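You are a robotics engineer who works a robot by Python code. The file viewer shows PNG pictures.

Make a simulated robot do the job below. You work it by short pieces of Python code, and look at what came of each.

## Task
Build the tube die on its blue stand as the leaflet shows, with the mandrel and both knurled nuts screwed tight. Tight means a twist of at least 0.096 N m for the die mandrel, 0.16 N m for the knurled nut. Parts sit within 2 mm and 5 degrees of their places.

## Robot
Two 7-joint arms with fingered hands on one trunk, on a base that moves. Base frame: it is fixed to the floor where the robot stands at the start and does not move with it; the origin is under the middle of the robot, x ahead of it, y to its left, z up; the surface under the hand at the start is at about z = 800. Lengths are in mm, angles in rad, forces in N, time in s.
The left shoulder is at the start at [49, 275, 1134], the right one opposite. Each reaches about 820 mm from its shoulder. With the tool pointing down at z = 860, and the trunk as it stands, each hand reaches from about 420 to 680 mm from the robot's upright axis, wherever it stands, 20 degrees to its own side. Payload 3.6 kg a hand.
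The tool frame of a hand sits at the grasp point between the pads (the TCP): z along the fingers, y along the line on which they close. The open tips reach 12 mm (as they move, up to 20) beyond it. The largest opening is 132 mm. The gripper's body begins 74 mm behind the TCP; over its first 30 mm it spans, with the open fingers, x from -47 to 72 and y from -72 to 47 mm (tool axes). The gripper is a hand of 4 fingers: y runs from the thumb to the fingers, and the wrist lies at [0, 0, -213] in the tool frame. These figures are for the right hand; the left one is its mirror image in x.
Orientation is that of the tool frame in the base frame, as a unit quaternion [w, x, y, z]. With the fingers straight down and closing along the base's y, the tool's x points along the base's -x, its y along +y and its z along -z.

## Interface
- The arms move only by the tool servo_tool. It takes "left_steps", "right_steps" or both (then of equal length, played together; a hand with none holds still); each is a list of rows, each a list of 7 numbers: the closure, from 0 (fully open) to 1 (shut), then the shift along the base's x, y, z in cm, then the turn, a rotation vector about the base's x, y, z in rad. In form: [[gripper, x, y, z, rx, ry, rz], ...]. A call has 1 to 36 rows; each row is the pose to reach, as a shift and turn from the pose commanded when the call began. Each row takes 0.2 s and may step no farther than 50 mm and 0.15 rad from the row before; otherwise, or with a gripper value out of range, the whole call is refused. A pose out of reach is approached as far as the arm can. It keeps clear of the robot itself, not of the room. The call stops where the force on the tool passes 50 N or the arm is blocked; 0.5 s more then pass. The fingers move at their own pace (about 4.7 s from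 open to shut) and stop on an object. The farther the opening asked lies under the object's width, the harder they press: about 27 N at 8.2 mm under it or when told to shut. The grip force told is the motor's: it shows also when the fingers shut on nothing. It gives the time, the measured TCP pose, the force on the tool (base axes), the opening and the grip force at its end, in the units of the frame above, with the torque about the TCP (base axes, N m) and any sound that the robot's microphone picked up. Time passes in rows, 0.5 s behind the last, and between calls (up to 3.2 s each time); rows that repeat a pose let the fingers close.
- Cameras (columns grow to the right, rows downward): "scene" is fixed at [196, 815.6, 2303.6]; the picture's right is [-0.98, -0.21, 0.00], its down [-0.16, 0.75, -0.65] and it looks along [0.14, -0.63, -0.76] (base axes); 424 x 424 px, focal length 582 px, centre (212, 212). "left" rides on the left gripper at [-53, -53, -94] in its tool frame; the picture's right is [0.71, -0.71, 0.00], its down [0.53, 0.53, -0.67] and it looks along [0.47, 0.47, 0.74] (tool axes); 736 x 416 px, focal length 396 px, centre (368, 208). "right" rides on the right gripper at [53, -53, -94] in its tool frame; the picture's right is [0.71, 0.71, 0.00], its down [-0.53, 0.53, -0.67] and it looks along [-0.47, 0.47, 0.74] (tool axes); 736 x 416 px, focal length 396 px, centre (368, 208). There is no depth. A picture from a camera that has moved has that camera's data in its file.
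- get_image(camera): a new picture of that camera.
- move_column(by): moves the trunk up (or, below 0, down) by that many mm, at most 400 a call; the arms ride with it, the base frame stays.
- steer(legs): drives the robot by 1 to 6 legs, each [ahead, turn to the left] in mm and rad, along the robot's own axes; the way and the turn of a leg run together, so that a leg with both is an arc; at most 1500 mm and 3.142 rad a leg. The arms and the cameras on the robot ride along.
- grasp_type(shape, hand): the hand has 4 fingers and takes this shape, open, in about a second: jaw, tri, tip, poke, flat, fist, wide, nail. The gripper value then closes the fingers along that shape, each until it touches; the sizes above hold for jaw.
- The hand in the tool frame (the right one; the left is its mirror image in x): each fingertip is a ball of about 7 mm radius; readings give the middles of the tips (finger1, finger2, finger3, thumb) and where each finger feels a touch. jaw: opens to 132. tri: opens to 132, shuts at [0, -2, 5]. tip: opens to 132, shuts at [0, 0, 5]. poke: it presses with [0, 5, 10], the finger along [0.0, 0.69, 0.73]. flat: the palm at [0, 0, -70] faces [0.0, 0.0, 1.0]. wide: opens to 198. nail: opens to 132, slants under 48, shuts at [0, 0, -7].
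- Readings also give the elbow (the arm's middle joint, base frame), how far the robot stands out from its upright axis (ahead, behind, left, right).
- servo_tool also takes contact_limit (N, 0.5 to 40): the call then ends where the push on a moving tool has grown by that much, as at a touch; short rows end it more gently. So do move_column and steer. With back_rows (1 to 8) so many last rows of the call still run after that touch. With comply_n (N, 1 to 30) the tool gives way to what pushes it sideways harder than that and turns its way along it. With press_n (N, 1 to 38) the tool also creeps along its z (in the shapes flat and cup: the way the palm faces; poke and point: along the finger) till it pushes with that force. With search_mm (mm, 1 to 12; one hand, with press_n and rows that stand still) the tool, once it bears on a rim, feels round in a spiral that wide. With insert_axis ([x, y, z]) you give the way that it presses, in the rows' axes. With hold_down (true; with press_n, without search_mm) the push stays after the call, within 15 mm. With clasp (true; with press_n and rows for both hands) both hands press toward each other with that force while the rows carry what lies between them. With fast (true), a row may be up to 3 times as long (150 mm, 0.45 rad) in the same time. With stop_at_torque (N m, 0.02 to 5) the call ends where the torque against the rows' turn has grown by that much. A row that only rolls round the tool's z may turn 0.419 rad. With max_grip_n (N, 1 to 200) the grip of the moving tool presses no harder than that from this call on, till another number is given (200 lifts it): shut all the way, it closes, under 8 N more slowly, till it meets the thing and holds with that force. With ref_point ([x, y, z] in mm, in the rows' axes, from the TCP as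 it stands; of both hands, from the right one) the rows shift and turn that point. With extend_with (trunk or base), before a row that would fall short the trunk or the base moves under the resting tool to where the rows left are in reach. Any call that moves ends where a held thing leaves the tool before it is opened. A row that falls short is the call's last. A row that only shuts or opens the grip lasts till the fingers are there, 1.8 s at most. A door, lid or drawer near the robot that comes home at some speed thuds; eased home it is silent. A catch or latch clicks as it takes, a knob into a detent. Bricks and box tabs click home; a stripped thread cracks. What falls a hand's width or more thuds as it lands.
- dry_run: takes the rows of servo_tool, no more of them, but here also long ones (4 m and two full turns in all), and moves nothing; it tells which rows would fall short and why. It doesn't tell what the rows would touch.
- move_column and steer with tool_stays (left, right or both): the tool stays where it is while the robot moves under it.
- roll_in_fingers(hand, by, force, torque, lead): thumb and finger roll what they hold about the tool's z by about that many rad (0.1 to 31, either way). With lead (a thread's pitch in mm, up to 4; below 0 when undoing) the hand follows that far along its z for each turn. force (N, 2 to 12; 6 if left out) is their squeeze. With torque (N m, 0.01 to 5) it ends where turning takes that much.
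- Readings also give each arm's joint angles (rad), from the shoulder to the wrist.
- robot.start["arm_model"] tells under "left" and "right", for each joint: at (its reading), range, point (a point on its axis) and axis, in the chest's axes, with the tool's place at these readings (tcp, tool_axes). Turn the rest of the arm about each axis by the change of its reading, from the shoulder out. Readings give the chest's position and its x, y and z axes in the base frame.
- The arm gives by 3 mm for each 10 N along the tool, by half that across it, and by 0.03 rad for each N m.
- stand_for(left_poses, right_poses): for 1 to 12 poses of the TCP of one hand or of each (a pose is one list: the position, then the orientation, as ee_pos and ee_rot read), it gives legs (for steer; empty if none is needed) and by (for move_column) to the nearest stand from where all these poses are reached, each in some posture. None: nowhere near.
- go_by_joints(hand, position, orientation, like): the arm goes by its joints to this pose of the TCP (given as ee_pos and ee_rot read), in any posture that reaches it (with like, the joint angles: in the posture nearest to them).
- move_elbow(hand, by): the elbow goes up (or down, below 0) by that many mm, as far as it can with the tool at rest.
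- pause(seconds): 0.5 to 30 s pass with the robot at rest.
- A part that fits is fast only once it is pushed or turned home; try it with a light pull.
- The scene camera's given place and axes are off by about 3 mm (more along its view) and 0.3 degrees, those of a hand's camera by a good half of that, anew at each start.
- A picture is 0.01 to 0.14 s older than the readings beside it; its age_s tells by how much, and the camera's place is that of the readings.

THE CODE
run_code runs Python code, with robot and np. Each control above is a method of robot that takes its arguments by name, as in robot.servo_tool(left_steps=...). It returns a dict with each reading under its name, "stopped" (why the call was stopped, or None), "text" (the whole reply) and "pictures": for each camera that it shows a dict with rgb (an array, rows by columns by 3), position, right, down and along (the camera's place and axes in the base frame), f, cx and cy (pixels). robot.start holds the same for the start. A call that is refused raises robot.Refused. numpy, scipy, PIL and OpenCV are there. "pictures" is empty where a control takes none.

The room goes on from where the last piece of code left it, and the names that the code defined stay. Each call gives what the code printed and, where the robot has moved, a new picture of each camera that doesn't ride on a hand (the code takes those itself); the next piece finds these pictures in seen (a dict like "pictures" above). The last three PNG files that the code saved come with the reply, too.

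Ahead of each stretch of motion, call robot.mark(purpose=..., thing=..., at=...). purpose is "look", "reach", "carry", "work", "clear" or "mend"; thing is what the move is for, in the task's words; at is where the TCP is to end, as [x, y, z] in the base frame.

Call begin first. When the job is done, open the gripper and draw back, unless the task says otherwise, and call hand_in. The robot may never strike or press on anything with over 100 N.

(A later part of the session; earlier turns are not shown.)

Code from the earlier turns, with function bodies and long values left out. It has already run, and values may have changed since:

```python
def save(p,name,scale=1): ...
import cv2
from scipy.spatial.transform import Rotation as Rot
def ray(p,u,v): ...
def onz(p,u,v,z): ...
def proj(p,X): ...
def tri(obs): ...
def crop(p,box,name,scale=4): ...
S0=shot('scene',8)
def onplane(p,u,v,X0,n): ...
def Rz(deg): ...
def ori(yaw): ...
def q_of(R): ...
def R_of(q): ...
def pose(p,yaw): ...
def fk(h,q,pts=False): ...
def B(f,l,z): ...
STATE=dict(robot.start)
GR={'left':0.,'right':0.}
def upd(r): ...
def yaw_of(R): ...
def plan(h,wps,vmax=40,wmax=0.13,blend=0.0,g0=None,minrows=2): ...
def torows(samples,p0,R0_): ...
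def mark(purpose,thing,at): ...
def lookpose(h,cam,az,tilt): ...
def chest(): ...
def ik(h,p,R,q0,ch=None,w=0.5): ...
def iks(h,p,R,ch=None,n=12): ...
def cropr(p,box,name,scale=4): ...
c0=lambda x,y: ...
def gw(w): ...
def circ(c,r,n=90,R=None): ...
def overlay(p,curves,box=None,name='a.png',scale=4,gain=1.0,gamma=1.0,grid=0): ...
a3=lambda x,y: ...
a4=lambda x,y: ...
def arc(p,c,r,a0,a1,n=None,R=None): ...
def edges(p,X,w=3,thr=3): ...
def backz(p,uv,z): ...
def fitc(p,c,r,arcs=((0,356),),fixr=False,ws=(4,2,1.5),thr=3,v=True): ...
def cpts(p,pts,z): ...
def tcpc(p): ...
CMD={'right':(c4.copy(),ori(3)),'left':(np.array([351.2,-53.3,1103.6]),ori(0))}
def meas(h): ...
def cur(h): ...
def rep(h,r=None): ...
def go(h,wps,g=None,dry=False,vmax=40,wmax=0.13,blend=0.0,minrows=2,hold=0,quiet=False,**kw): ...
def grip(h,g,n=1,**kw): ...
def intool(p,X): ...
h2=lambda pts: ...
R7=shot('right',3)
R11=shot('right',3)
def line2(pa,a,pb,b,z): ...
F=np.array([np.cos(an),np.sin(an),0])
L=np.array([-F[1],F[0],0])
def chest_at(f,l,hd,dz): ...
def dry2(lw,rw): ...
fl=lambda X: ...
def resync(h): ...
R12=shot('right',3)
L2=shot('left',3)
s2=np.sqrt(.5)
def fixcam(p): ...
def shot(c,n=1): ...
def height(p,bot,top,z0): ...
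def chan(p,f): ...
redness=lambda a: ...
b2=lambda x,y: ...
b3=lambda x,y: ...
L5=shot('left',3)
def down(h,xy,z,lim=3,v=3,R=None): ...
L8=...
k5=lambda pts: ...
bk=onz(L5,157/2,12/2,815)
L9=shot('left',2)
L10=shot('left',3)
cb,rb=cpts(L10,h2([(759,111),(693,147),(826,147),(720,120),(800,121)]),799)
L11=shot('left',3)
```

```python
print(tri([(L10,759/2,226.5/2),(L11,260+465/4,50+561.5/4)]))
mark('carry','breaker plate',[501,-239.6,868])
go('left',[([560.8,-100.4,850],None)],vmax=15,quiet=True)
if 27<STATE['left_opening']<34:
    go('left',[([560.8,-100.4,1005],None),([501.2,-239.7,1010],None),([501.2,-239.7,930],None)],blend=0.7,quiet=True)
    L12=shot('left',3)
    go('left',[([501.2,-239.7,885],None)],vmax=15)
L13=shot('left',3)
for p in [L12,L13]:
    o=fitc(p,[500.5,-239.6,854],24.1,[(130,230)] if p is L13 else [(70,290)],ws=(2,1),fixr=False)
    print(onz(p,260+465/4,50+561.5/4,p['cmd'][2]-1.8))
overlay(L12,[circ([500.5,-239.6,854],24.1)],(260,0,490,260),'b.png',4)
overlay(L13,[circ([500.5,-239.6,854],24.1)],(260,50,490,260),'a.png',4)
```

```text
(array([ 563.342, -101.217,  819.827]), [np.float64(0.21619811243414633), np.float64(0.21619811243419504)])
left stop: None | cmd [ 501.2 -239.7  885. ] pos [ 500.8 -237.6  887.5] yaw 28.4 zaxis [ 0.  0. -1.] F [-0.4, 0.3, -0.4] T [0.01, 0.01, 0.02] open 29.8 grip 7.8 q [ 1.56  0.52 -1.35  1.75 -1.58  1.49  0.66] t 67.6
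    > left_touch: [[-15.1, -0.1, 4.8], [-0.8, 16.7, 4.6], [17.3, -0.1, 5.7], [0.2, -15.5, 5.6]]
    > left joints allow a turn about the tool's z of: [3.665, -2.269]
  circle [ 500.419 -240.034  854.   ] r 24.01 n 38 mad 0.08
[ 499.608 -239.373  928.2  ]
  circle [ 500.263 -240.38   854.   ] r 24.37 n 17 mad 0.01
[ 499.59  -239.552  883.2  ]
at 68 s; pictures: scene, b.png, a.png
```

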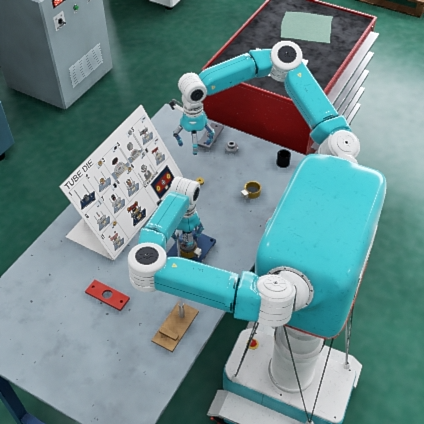

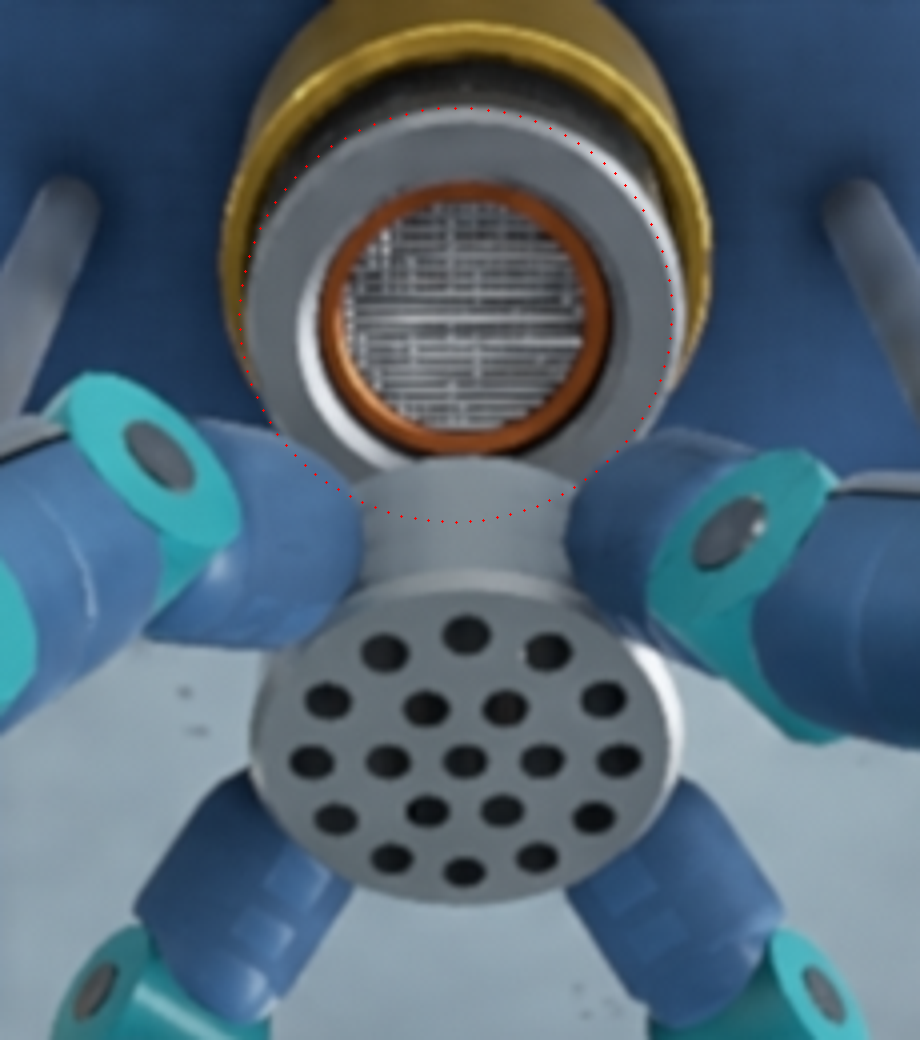

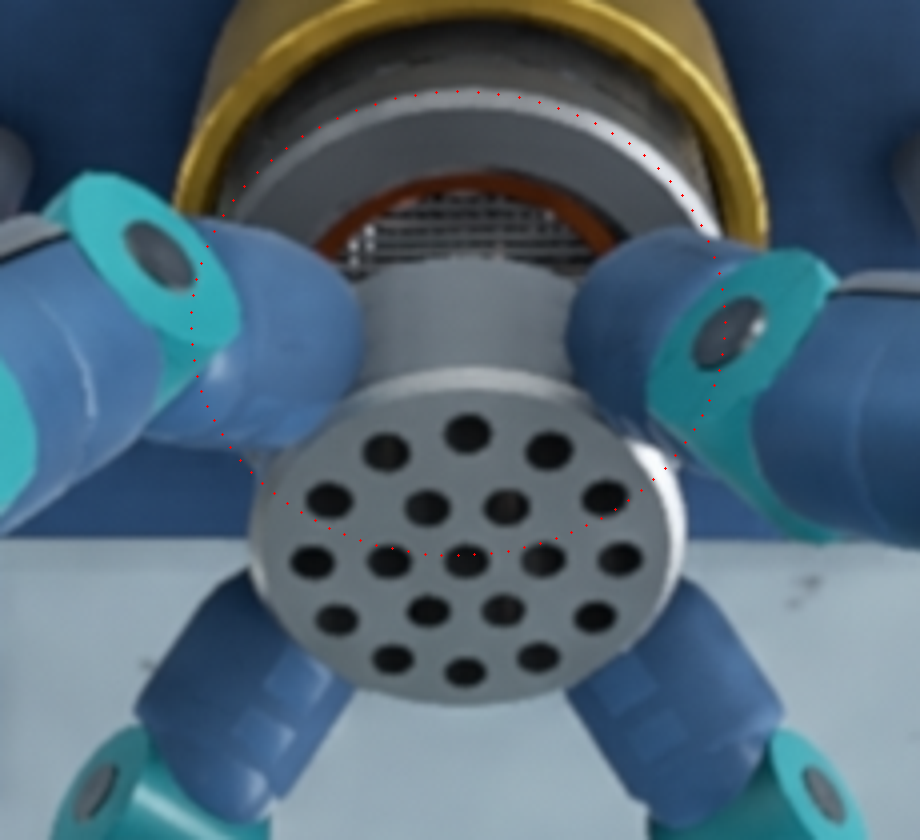

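```python
down('left',[501.4,-240.6],864,lim=4,v=2.5)
L14=shot('left',3); overlay(L14,[],(260,50,490,260),'a.png',4)
```

```text
left stop: stopped in row 10 (left hand): the force on the tool changed by as much as was asked; the commanded pose now lies on the row's line, as far along as the tool got | cmd [ 501.4 -240.6  868.7] pos [ 500.2 -239.7  871.2] yaw 28.4 zaxis [ 0.  0. -1.] F [-2.1, 2.0, 0.1] T [0.0, 0.0, -0.02] open 29.7 grip 8.9 q [ 1.54  0.5  -1.37  1.74 -1.61  1.47  0.66] t 70.0
    > left_touch: [[-16.2, 0.3, 5.0], [0.1, 16.3, 4.9], [18.3, 0.1, 4.9], [-0.1, -16.0, 4.8]]
    > left joints allow a turn about the tool's z of: [3.665, -2.269]
    > stopped in row 10 (left hand): the force on the tool changed by as much as was asked; the commanded pose now lies on the row's line, as far along as the tool got
at 70 s; pictures: scene, a.png
```

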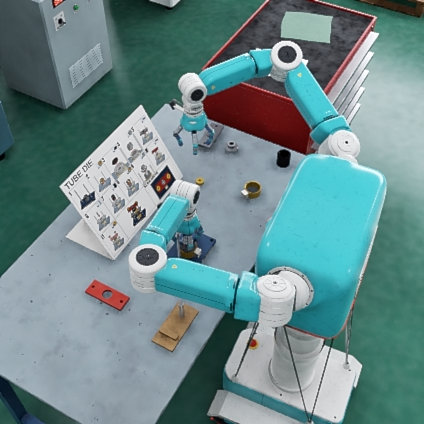

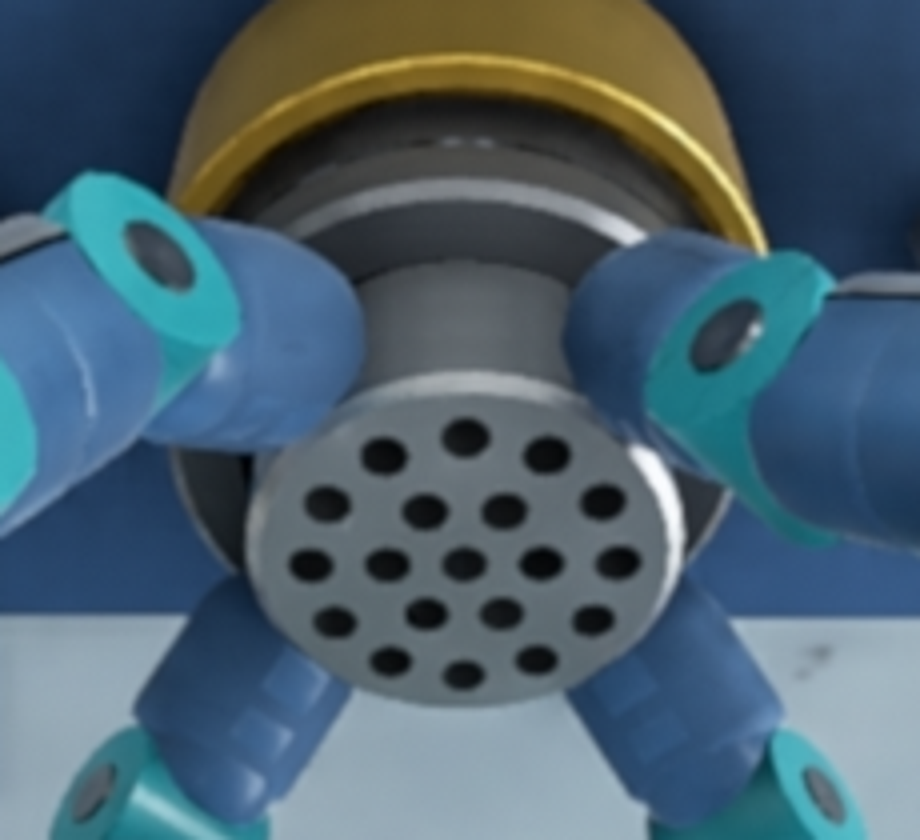

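```python
down('left',[500.8,-239.9],865,lim=4,v=1)
L15=shot('left',2)
```

```text
left stop: None | cmd [ 500.8 -239.9  865. ] pos [ 500.  -239.5  868.5] yaw 28.4 zaxis [ 0.  0. -1.] F [-0.5, 1.1, 4.1] T [0.05, -0.01, 0.02] open 29.7 grip 7.9 q [ 1.53  0.5  -1.37  1.74 -1.61  1.47  0.66] t 71.8
    > left_touch: [[-15.9, 0.5, 5.0], [0.3, 16.0, 4.7], [17.6, 0.3, 4.3], [-0.4, -15.9, 4.9]]
    > left joints allow a turn about the tool's z of: [3.665, -2.269]
at 72 s; pictures: scene
```

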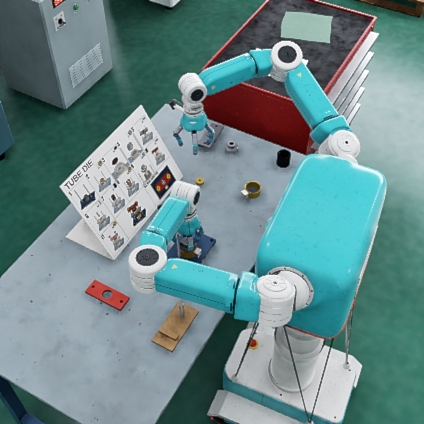

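```python
mark('clear','breaker plate',[500.8,-239.9,1005])
go('left',[([500.8,-239.9,866.3],None)],g=gw(46),hold=2)
L16=shot('left',3); overlay(L16,[],(260,50,490,260),'a.png',5)
```

```text
left stop: None | cmd [ 500.8 -239.9  866.3] pos [ 500.4 -239.9  868. ] yaw 28.4 zaxis [ 0.  0. -1.] F [-0.2, -0.3, -1.1] T [0.0, 0.04, -0.03] open 46.8 grip 0.1 q [ 1.53  0.5  -1.37  1.74 -1.61  1.47  0.66] t 73.9
    > left_mean force: [-0.18, -0.21, 0.23]
    > right_mean force: [0.09, 0.2, 0.43]
    > left joints allow a turn about the tool's z of: [3.665, -2.269]
at 74 s; pictures: scene, a.png
```

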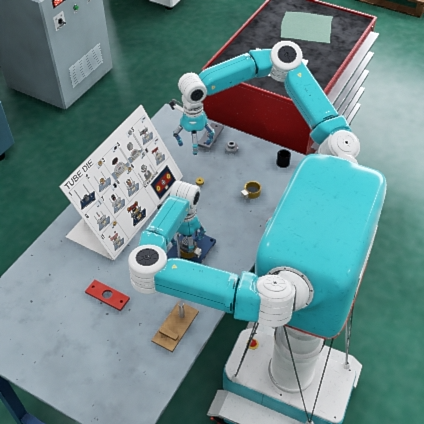

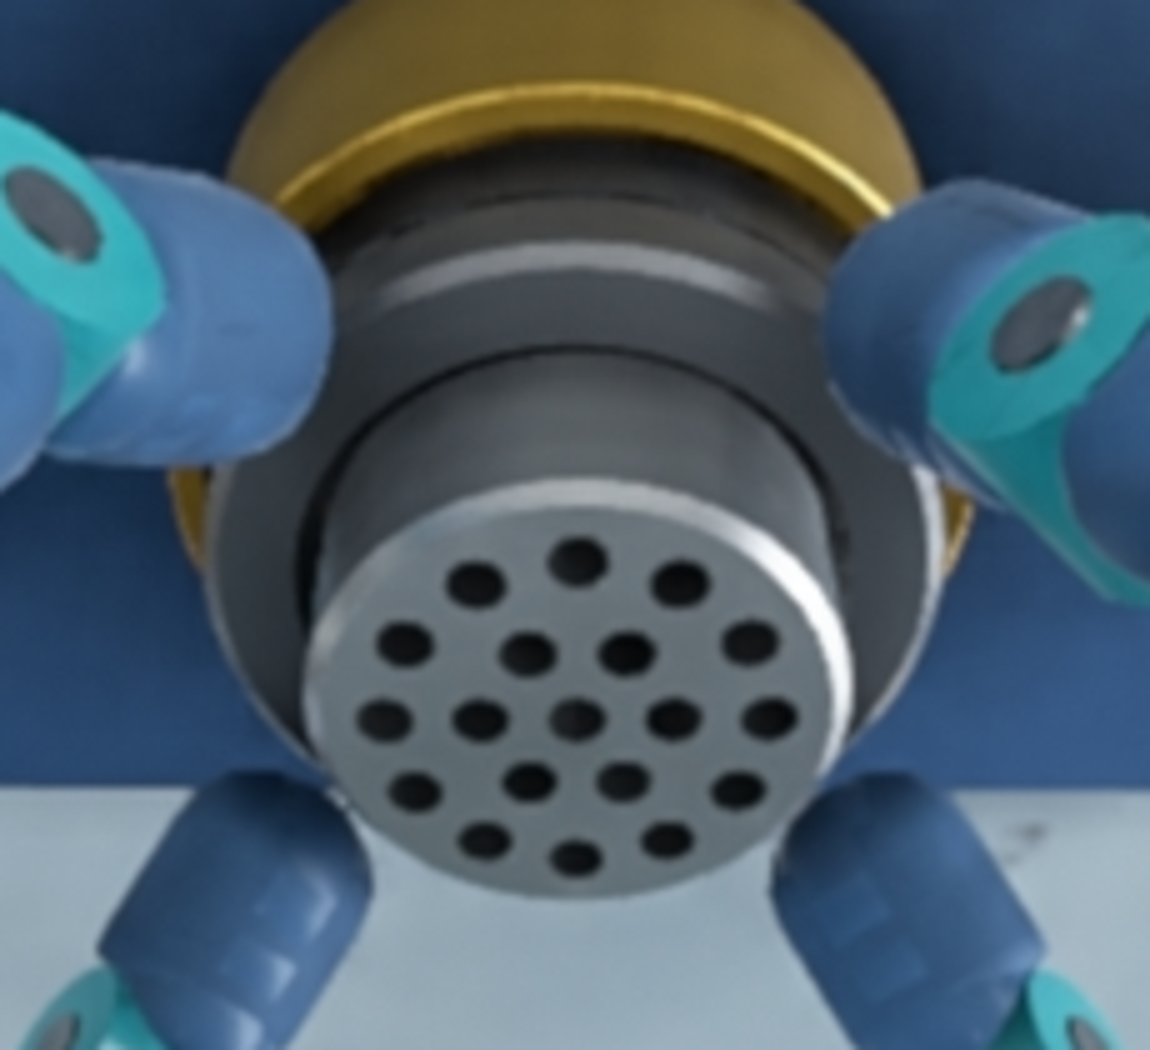

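```python
sb=lambda x,y:(S0,180+x/8,110+y/8)
print('bias',onz(*sb(61,1078),848.5))
ha,hb=onz(*sb(198,263),824),onz(*sb(292,128),824); print(ha,hb,np.linalg.norm(ha-hb),np.degrees(np.arctan2(*(ha-hb)[[1,0]])))
for xy in [(138,275),(238,300),(352,128),(255,103)]: print(onz(*sb(*xy),824))
print('die ring',onz(*sb(412,267),828))
c,r=cpts(R12,h2([(918,385),(1045,368),(975,425),(988,330)]),826); b2c=fitc(R12,c,r,[(-80,80)],ws=(2,1)); print(onz(*sb(582,618),826))
print('terminal',onz(R12,897/2,347/2,824),onz(R12,887/2,381/2,824))
print('black',tri([(R12,1408/2,397/2),sb(833,358)]))
print('nut2',onz(*sb(158,563),812))
overlay(R12,[],(420,130,540,230),'a.png',8); overlay(R12,[],(640,130,736,230),'b.png',8,gamma=0.5)
```

```text
bias [ 500.862 -240.268  848.5  ]
[ 555.494 -729.036  824.   ] [ 532.185 -829.536  824.   ] 103.16719433542488 76.94207167953716
[ 580.785 -715.364  824.   ]
[ 532.166 -708.779  824.   ]
[ 504.314 -835.525  824.   ]
[ 553.129 -843.308  824.   ]
die ring [ 457.576 -742.951  828.   ]
  circle [ 345.827 -544.412  826.   ] r 28.14 n 21 mad 0.29
[ 344.775 -544.485  826.   ]
terminal [ 381.03  -516.075  824.   ] [ 364.211 -504.694  824.   ]
black (array([ 259.236, -710.805,  842.391]), [np.float64(1.1807188528438168), np.float64(1.180718852843675)])
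nut2 [ 533.762 -550.634  812.   ]
at 74 s; pictures: a.png, b.png
```

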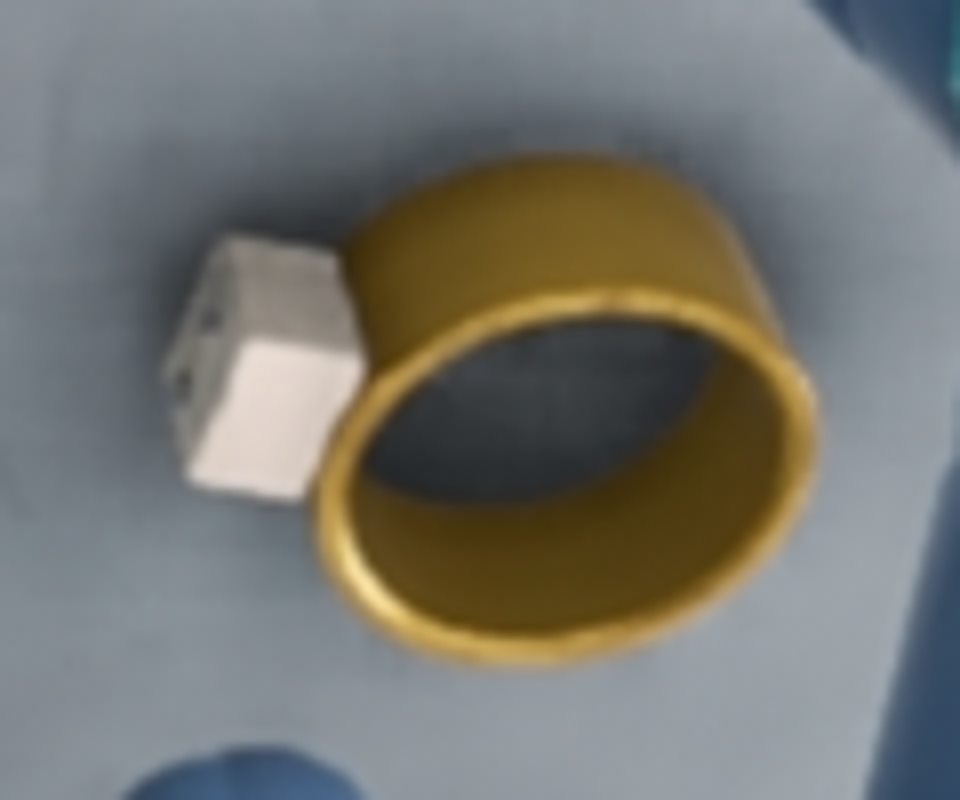

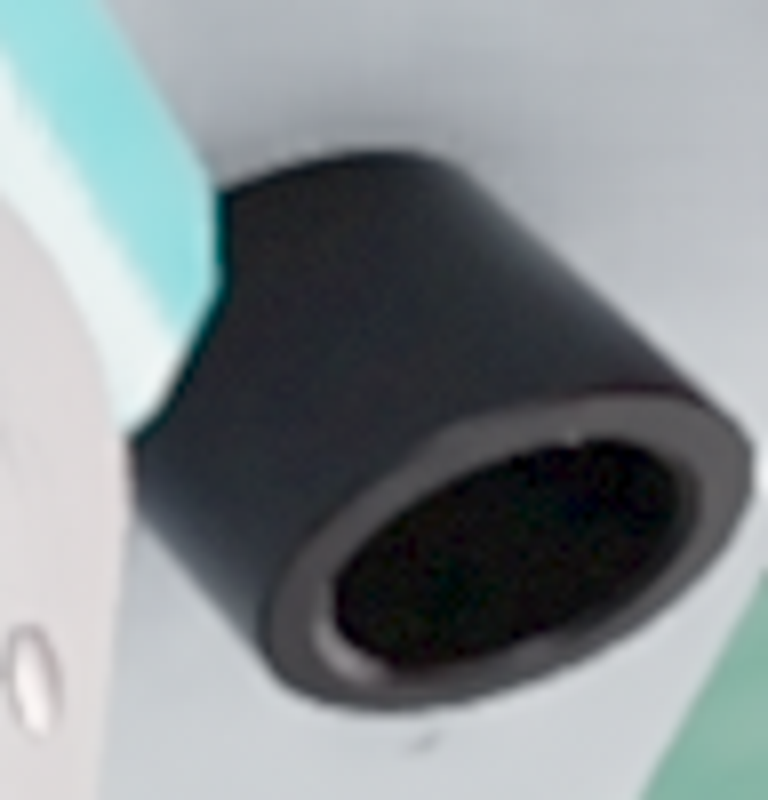

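```python
def go2(lw,rw,gl=None,gr=None,dry=False,blend=0.7,vmax=40):
    gl=GR['left'] if gl is None else gl; gr=GR['right'] if gr is None else gr
    a=plan('left',lw,vmax,0.13,blend,gl); b=plan('right',rw,vmax,0.13,blend,gr); n=max(len(a),len(b))
    a+=[a[-1]]*(n-len(a)); b+=[b[-1]]*(n-len(b))
    kw=dict(left_steps=torows(a,*cur('left')),right_steps=torows(b,*cur('right')))
    d=robot.dry_run(**kw)['text']; print(n,d.split('\n')[0])
    if dry or not d.startswith('every row'): return
    r=upd(robot.servo_tool(**kw)); GR['left']=gl; GR['right']=gr
    for h,s in [('left',a),('right',b)]:
        CMD[h]=(s[-1][0].copy(),s[-1][1])
        if r['stopped']: CMD[h]=meas(h)
        rep(h,r)
m=onz(L5,75/2,484/2,871); print(m, onz(L2,1030/2,143/2,805))
mark('reach','spider plate',[542,-777,823])
go2([([500.8,-239.9,1010],None),([490,-110,1010],None),([461,-14,950],None)],[([542,-740,960],ori(120)),([542,-777,895],ori(122))],gr=gw(100))
L17=shot('left',3); R13=shot('right',3); save(L17,'a.png',2); save(R13,'b.png',2)
```

```text
[465.074 -19.168 871.   ] [459.865 -15.014 805.   ]
12 every row is in reach
left stop: None | cmd [461. -14. 950.] pos [460.1 -14.4 951.8] yaw 28.4 zaxis [ 0.  0. -1.] F [0.3, -0.1, -0.1] T [0.0, -0.01, 0.05] open 46.8 grip 0.2 q [ 1.39  1.29 -1.1   2.4  -1.4   1.56  0.55] t 76.8
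    > left joints allow a turn about the tool's z of: [3.491, -2.443]
    > right joints allow a turn about the tool's z of: [3.84, -2.269]
right stop: None | cmd [ 542. -777.  895.] pos [ 541.3 -777.9  895.9] yaw 121.9 zaxis [-0.008  0.002 -1.   ] F [-0.2, 0.0, 0.8] T [0.01, -0.01, -0.01] open 96.6 grip 0.1 q [ 1.55  1.2  -1.75  1.07 -1.19  1.31 -0.65] t 76.8
    > left joints allow a turn about the tool's z of: [3.491, -2.443]
    > right joints allow a turn about the tool's z of: [3.84, -2.269]
at 77 s; pictures: scene, a.png, b.png
```

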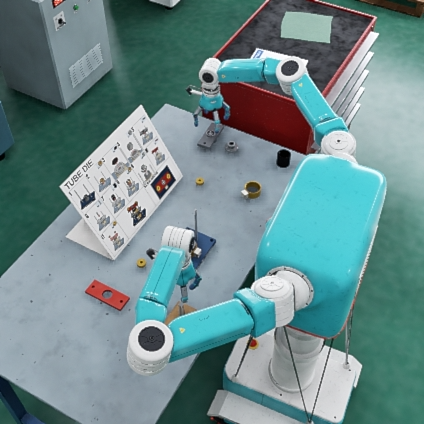

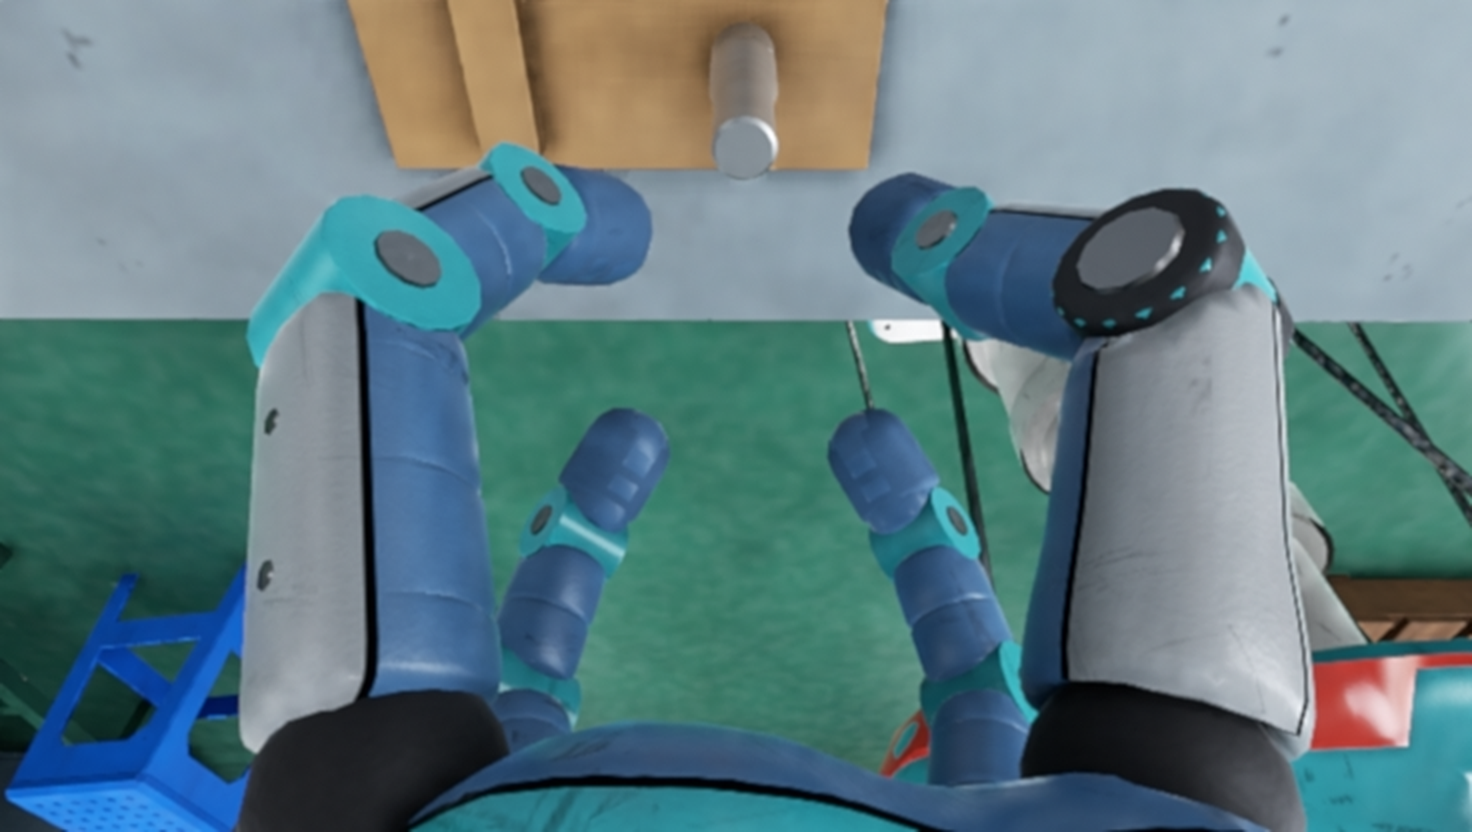

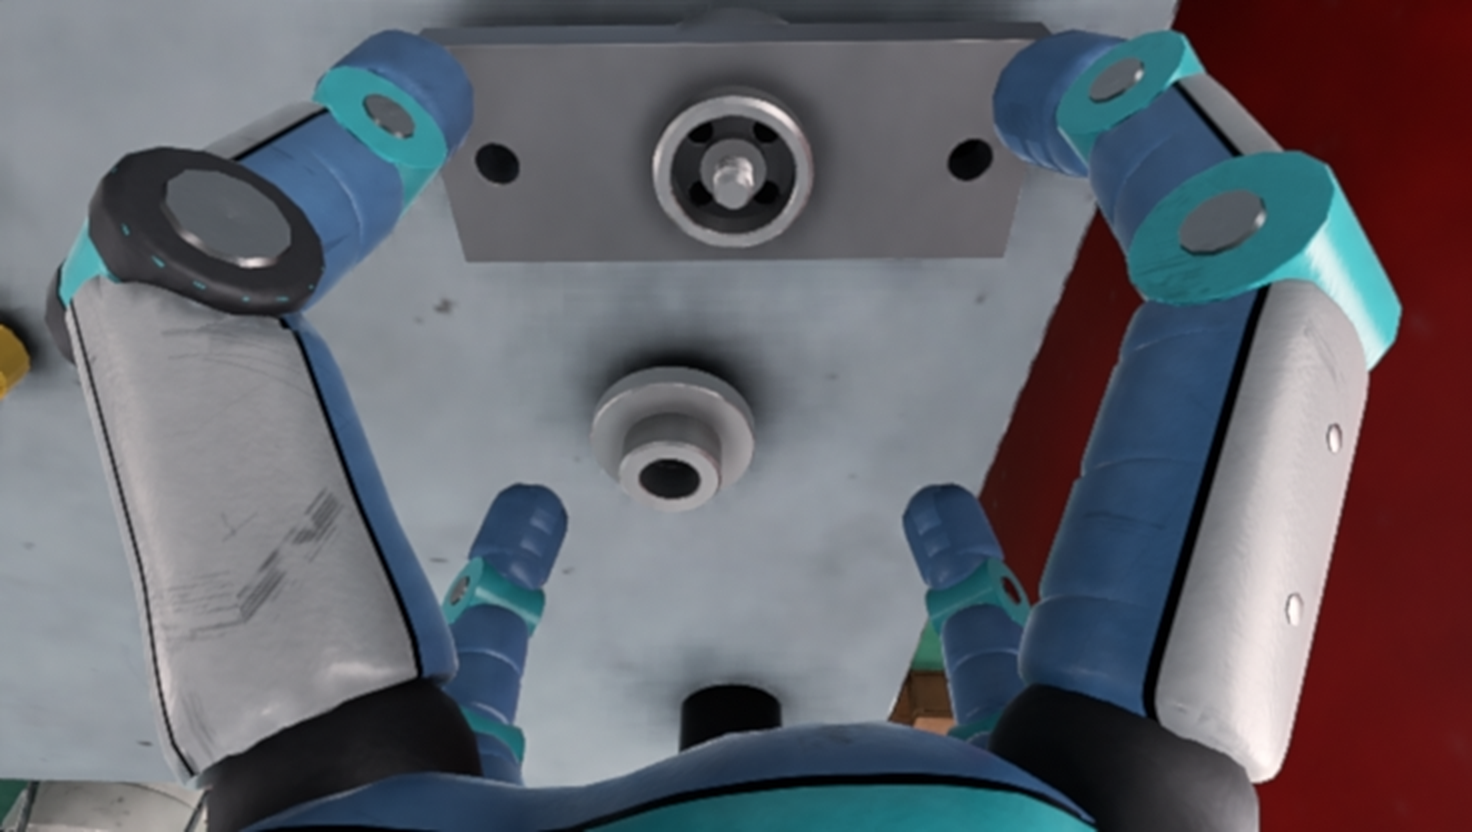

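```python
def rodbase(p,uv,z):
    c=onz(p,uv[0]/2,uv[1]/2,z); return fitc(p,c,4,[(100,260)],ws=(2,1),v=False)
for p,a,b,z in [(L5,(553,81),(940,78),815),(R7,(566,62),(916,62),816)]:
    A_=rodbase(p,a,z);B_=rodbase(p,b,z); print(A_,B_,np.linalg.norm(A_[0]-B_[0]),np.degrees(np.arctan2(*(A_[0]-B_[0])[[1,0]])))
for z in [820,824,828]:
    ha=fitc(R13,onz(R13,497/2,163/2,z),4.6,v=False); hb=fitc(R13,onz(R13,970/2,160/2,z),4.6,v=False)
    print(z,ha,hb,np.linalg.norm(ha[0]-hb[0]),(ha[0]+hb[0])/2,np.degrees(np.arctan2(*(ha[0]-hb[0])[[1,0]])))
    e1=onz(R13,900/2,40/2,z); e2=onz(R13,735/2,259.5/2,z); d=Rz(167).apply([1,0,0]); print('  width',(e2-e1)@d)
    print('  bottom',onplane(R13,900/2,23/2,e1,d))
overlay(R13,[],(290,0,440,135),'a.png',7)
overlay(R13,[],(280,165,400,270),'b.png',7)
overlay(L17,[],(330,0,420,100),'c.png',8)
```

```text
(array([ 515.112, -190.283,  815.   ]), np.float64(3.935418700191015)) (array([ 485.687, -288.327,  815.   ]), np.float64(3.777180463930244)) 102.36508257376249 73.29453807467863
(array([ 512.857, -190.333,  816.   ]), np.float64(3.887355843892421)) (array([ 482.98 , -288.723,  816.   ]), np.float64(3.9251936925333544)) 102.82573211253481 73.10889051812578
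820 (array([ 553.921, -725.536,  820.   ]), np.float64(4.732092632595347)) (array([ 531.117, -828.238,  820.   ]), np.float64(4.7850751878432725)) 105.20312737622024 [ 542.519 -776.887  820.   ] 77.48123014516904
  width 50.56626937948924
  bottom [ 559.644 -816.918  808.966]
824 (array([ 555.442, -727.171,  824.   ]), np.float64(4.62185070720173)) (array([ 533.179, -827.436,  824.   ]), np.float64(4.672279086822945)) 102.7060554408541 [ 544.311 -777.304  824.   ] 77.4814205778141
  width 49.36489013712568
  bottom [ 561.03  -816.384  813.228]
828 (array([ 556.966, -728.811,  828.   ]), np.float64(4.507756058974505)) (array([ 535.243, -826.63 ,  828.   ]), np.float64(4.558096666221248)) 100.20257656819244 [ 546.105 -777.721  828.   ] 77.47988013991477
  width 48.163510894762
  bottom [ 562.415 -815.849  817.49 ]
at 77 s; pictures: a.png, b.png, c.png
```

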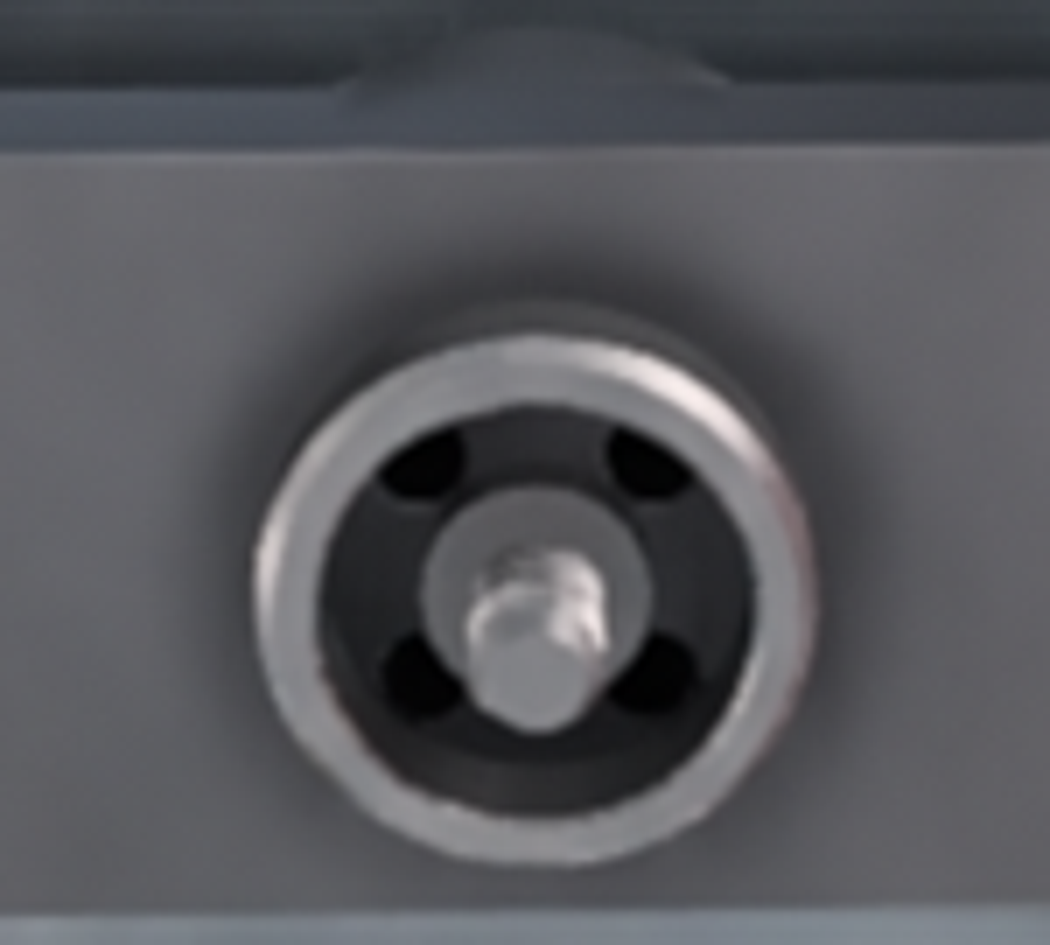

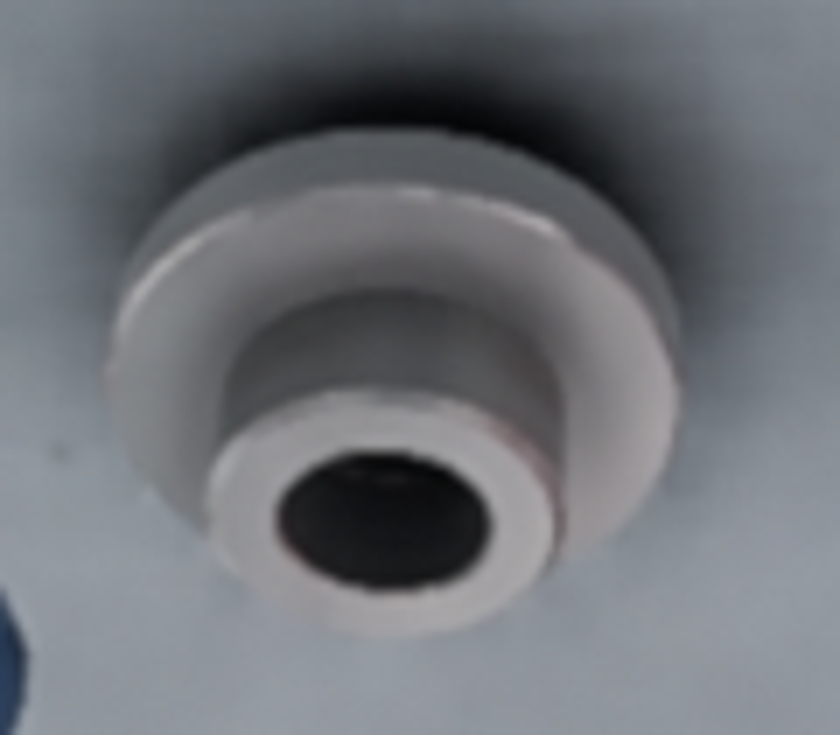

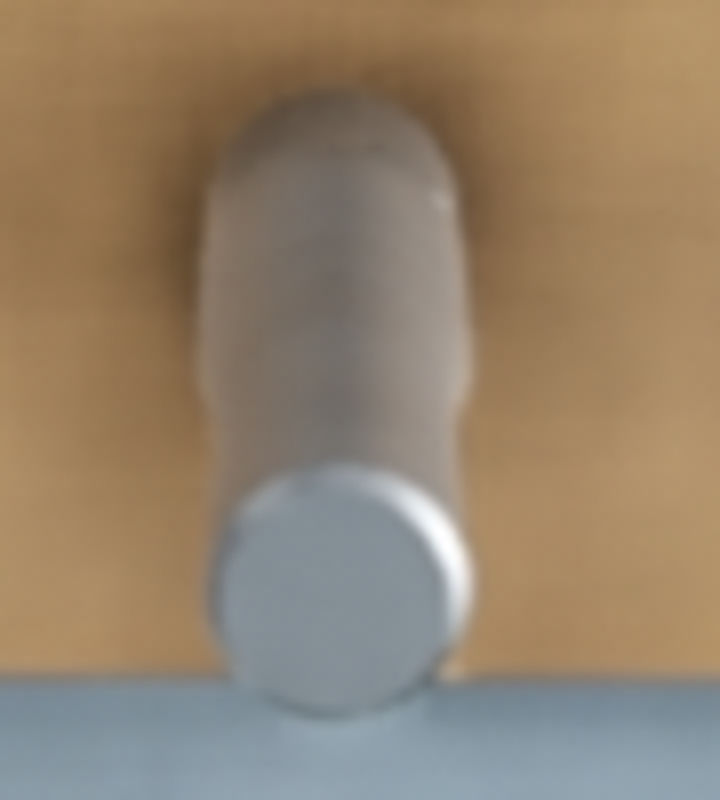

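```python
go('right',[([544.3,-777.3,860],ori(122.5)),([544.3,-777.3,823.5],None)],vmax=20)
R14=shot('right',2)
grip('right',1,3,max_grip_n=24)
R15=shot('right',3); save(R15,'a.png',2)
```

```text
right stop: None | cmd [ 544.3 -777.3  823.5] pos [ 544.1 -778.3  823.9] yaw 122.5 zaxis [-0.011  0.001 -1.   ] F [0.0, -0.4, -0.3] T [-0.04, 0.0, 0.0] open 96.6 grip 0.1 q [ 1.42  1.12 -1.75  1.   -1.2   1.2  -0.68] t 78.3
    > right joints allow a turn about the tool's z of: [3.84, -2.269]
right stop: None | cmd [ 544.3 -777.3  823.5] pos [ 542.  -777.8  822.5] yaw 122.5 zaxis [-0.011  0.001 -1.   ] F [0.0, 0.8, 0.6] T [0.05, 0.03, 0.01] open 67.5 grip 23.9 q [ 1.42  1.12 -1.75  1.   -1.19  1.2  -0.68] t 80.4
    > left_mean force: [-0.13, -0.12, -0.22]
    > right_mean force: [-0.14, 0.1, 0.18]
    > right_touch: [[38.2, 1.5, 5.4], [2.1, 36.9, 4.7], [-37.3, -2.1, 4.8], [-2.3, -39.3, 5.2]]
    > right joints allow a turn about the tool's z of: [3.84, -2.269]
    tips [[41.3, -0.8, 4.8], [-0.5, 39.3, 4.0], [-39.3, 0.1, 5.0], [-1.2, -41.1, 4.8]]
at 80 s; pictures: scene, a.png
```

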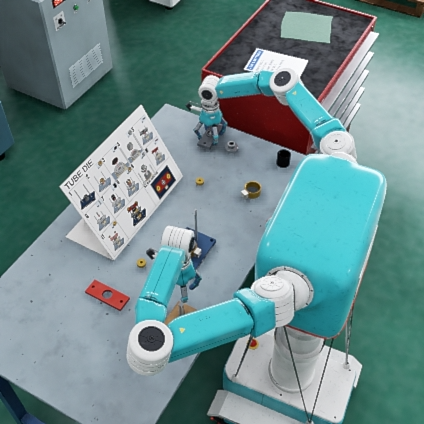

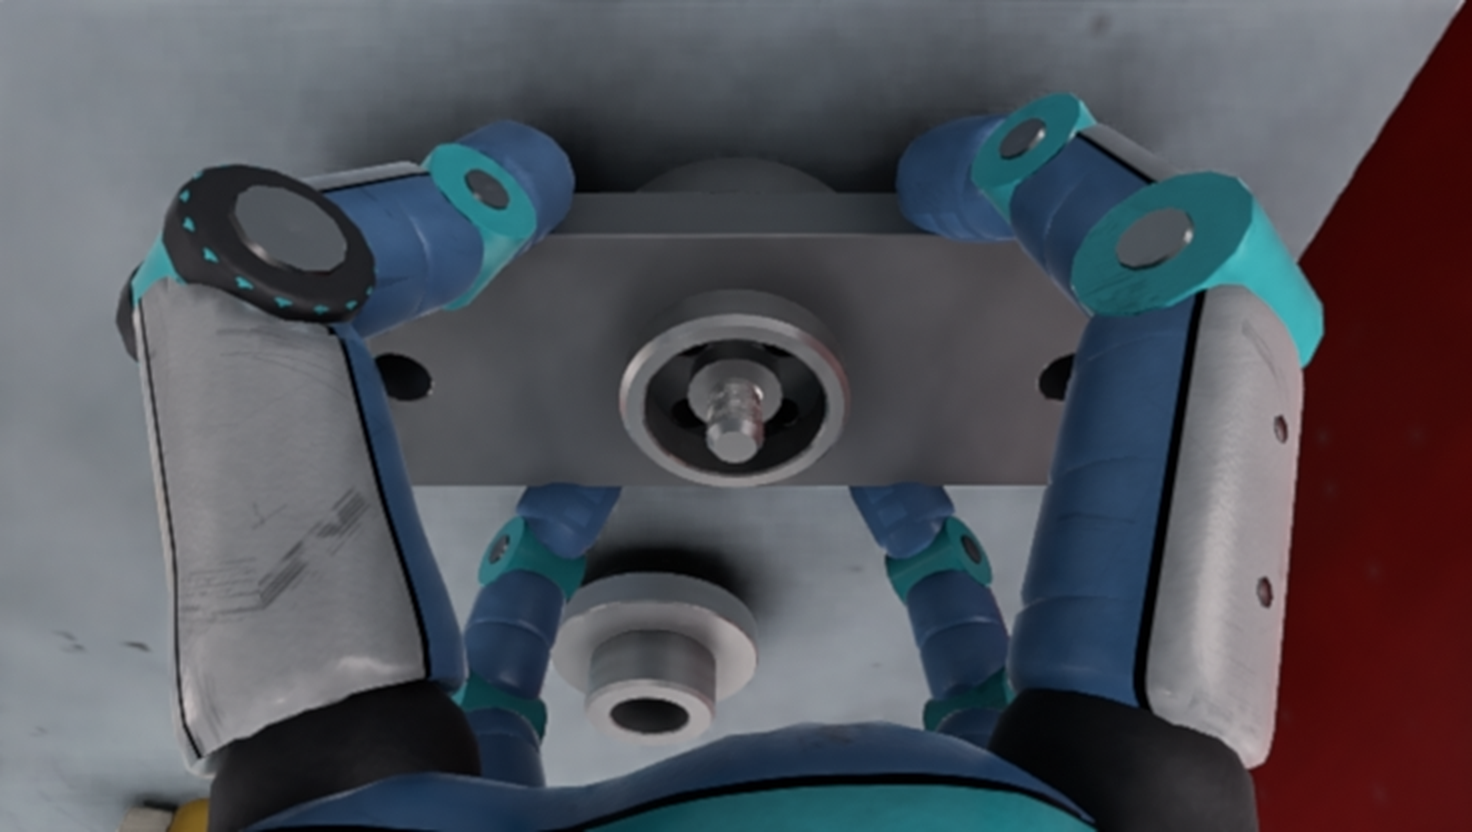

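```python
mark('carry','spider plate',[498,-239,880])
go('right',[([544.3,-777.3,850],None)],vmax=12)
R16=shot('right',2)
d=np.abs(R16['rgb'][150:245,305:430].mean(2)/R16['rgb'][150:245,305:430].mean()-R15['rgb'][150:245,305:430].mean(2)/R15['rgb'][150:245,305:430].mean()).mean(); print(d)
print(cv2.phaseCorrelate(R15['rgb'][150:240,305:430].mean(2),R16['rgb'][150:240,305:430].mean(2)))
if d<0.2:
    wps=[([540,-770,930],None),([505,-420,1008],ori(119)),([498,-239,1008],ori(118.2))]
    if go('right',wps,dry=True,blend=0.8,vmax=32)['text'].startswith('every'): go('right',wps,blend=0.8,vmax=32)
R17=shot('right',3); save(R17,'a.png',2)
```

```text
right stop: None | cmd [ 544.3 -777.3  850. ] pos [ 542.5 -778.7  849.8] yaw 122.5 zaxis [-0.011  0.001 -1.   ] F [0.2, -0.2, -6.9] T [-0.01, -0.01, 0.02] open 67.5 grip 24.2 q [ 1.46  1.15 -1.74  1.03 -1.2   1.24 -0.67] t 81.7
    > right_touch: [[39.7, 2.5, 4.9], [1.7, 37.4, 5.5], [-36.5, -2.1, 4.5], [-2.2, -39.2, 4.7]]
    > right joints allow a turn about the tool's z of: [3.84, -2.269]
0.07782323522954464
((0.5785843944192806, -0.713955246256873), 0.8986710531476736)
22 every row is in reach
right stop: None | cmd [ 498. -239. 1008.] pos [ 497.7 -238.4 1007.9] yaw 118.2 zaxis [-0.009  0.005 -1.   ] F [-0.1, -0.1, -6.6] T [0.02, -0.01, 0.01] open 67.5 grip 24.3 q [ 2.09  0.46 -1.61  1.55 -1.04  1.33  0.7 ] t 86.6
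    > right_touch: [[39.1, 2.5, 4.9], [2.0, 37.4, 5.4], [-37.3, -2.1, 5.0], [-1.5, -39.6, 4.6]]
    > right joints allow a turn about the tool's z of: [2.967, -3.84]
at 87 s; pictures: scene, a.png
```

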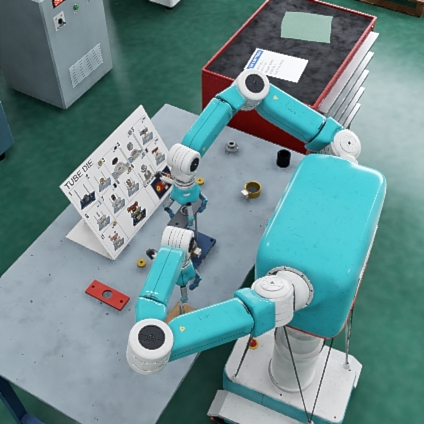

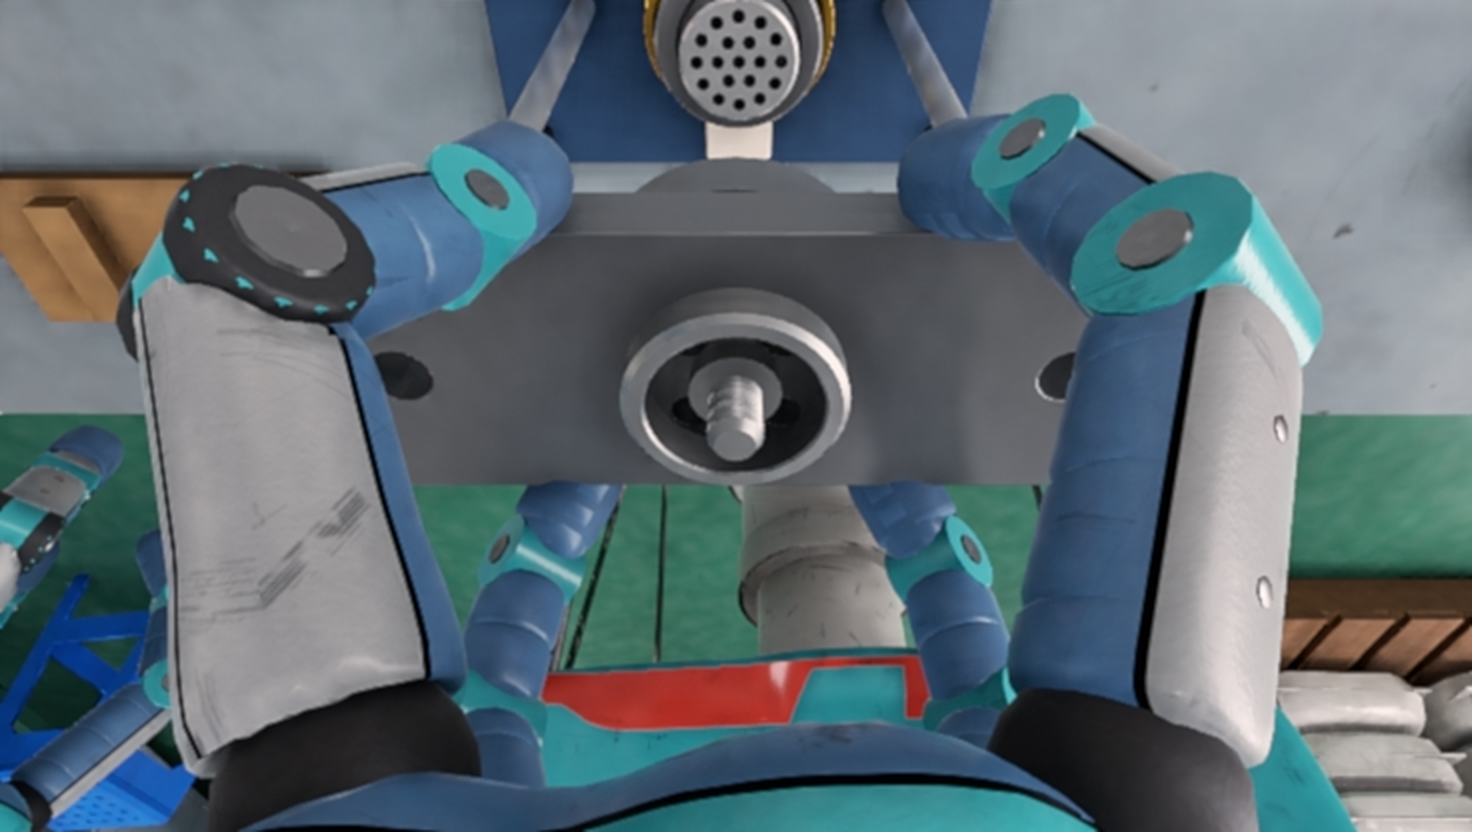

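```python
def blob(p,uv,rad=3,dark=True):
    u,v=uv
    for it in range(4):
        x0,y0=int(u-rad-1),int(v-rad-1); n=int(2*rad+4); a=p['rgb'][max(y0,0):y0+n,x0:x0+n].mean(2)
        yy,xx=np.mgrid[max(y0,0):y0+n,x0:x0+n]+0.5; m=np.hypot(xx-u,yy-v)<=rad
        a=-a if dark else a; w=np.clip(a-(a[m].max()+a[m].min())/2,0,None)*m
        u,v=(w*xx).sum()/w.sum(),(w*yy).sum()/w.sum()
    return u,v
def camR(p):
    M=np.stack([p['right'],p['down'],p['along']],1)
    sg=1 if p['hand']=='right' else -1
    al=np.array([-0.4731*sg,0.4731,0.7432]); ri=np.array([s2,s2*sg,0]); T=np.stack([ri,np.cross(al,ri),al],1)
    return Rot.from_matrix(M@T.T)
for p in [R11,R13,R15,R16,R17]: print(camR(p).apply([0,0,1]).round(4),p['R'].apply([0,0,1]),round(yaw_of(camR(p)),2))
u=blob(R17,(738.5/2,62.5/2),4); print(u,onz(R17,*u,866),onz(R17,*u,868))
print('R11 hole',fitc(R11,[498,-239,848],7.6))
print('stand edge',np.degrees(np.arctan2(*(onz(R17,20,206.8,800)-onz(R17,720,207.5,800))[[1,0]])))
zt=1008.5
ha=fitc(R17,onz(R17,401/2,376/2,zt),4.65,[(-200,20)],ws=(2,1)); hb=fitc(R17,onz(R17,1069/2,376/2,zt),4.65,[(20,170)],ws=(2,1))
print(np.linalg.norm(ha[0]-hb[0]),(ha[0]+hb[0])/2,np.degrees(np.arctan2(*(ha[0]-hb[0])[[1,0]])))
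def fitline(p,a,b,z,w=2):
    X=np.linspace(onz(p,a[0]/2,a[1]/2,z),onz(p,b[0]/2,b[1]/2,z),30); uv=edges(p,X,w); return backz(p,uv,z)
for a,b in [((570,235),(910,235)),((420,485),(690,485)),((780,485),(1030,485))]:
    X=fitline(R17,a,b,zt); print('edge f',np.median(X@F),'slope',np.degrees(np.polyfit(X@L,X@F,1)[0]))
X=np.vstack([fitline(R17,(575,162),(700,162),816),fitline(R17,(780,162),(895,162),816)]); print('stand front',np.median(X@F),np.degrees(np.polyfit(X@L,X@F,1)[0]))
X=np.vstack([fitline(R17,(10,413),(140,413),800),fitline(R17,(1330,415),(1460,415),800)]); print('table',np.median(X@F),np.degrees(np.polyfit(X@L,X@F,1)[0]))
print(fl((ha[0]+hb[0])/2),fl(onz(R17,*u,866)))
overlay(R17,[circ(*ha),circ(*hb)],(170,100,560,260),'a.png',4)
L18=shot('left',1)
```

```text
[ 0.     0.001 -1.   ] [-0.001  0.003 -1.   ] 118.05
[-0.008 -0.    -1.   ] [-0.008  0.002 -1.   ] 122.02
[-0.011  0.002 -1.   ] [-0.011  0.001 -1.   ] 122.45
[-0.009  0.003 -1.   ] [-0.011  0.001 -1.   ] 122.39
[-0.005  0.005 -1.   ] [-0.009  0.005 -1.   ] 118.12
(np.float64(369.53246753246754), np.float64(31.122066529961266)) [ 498.152 -239.108  866.   ] [ 498.786 -239.3    868.   ]
  circle [ 497.714 -238.921  848.   ] r 7.64 n 89 mad 0.03
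R11 hole (array([ 497.714, -238.921,  848.   ]), np.float64(7.639128496258332))
stand edge 73.2123069830614
  circle [ 514.335 -190.293 1008.5  ] r 4.66 n 32 mad 0.04
  circle [ 484.237 -286.774 1008.5  ] r 5.49 n 14 mad 0.14
101.06591666350651 [ 499.286 -238.534 1008.5  ] 72.67465120487552
edge f 571.5844434764572 slope -0.5048534281344249
edge f 523.386322569665 slope -0.9615921024385075
edge f 523.6711989706391 slope -0.7764235405313658
stand front 493.48509894624374 -0.17488210624237796
table 350.45791859906194 -0.2554581957359167
[ 547.21   -82.134 1008.5  ] [546.294 -83.014 866.   ]
at 87 s; pictures: a.png
```

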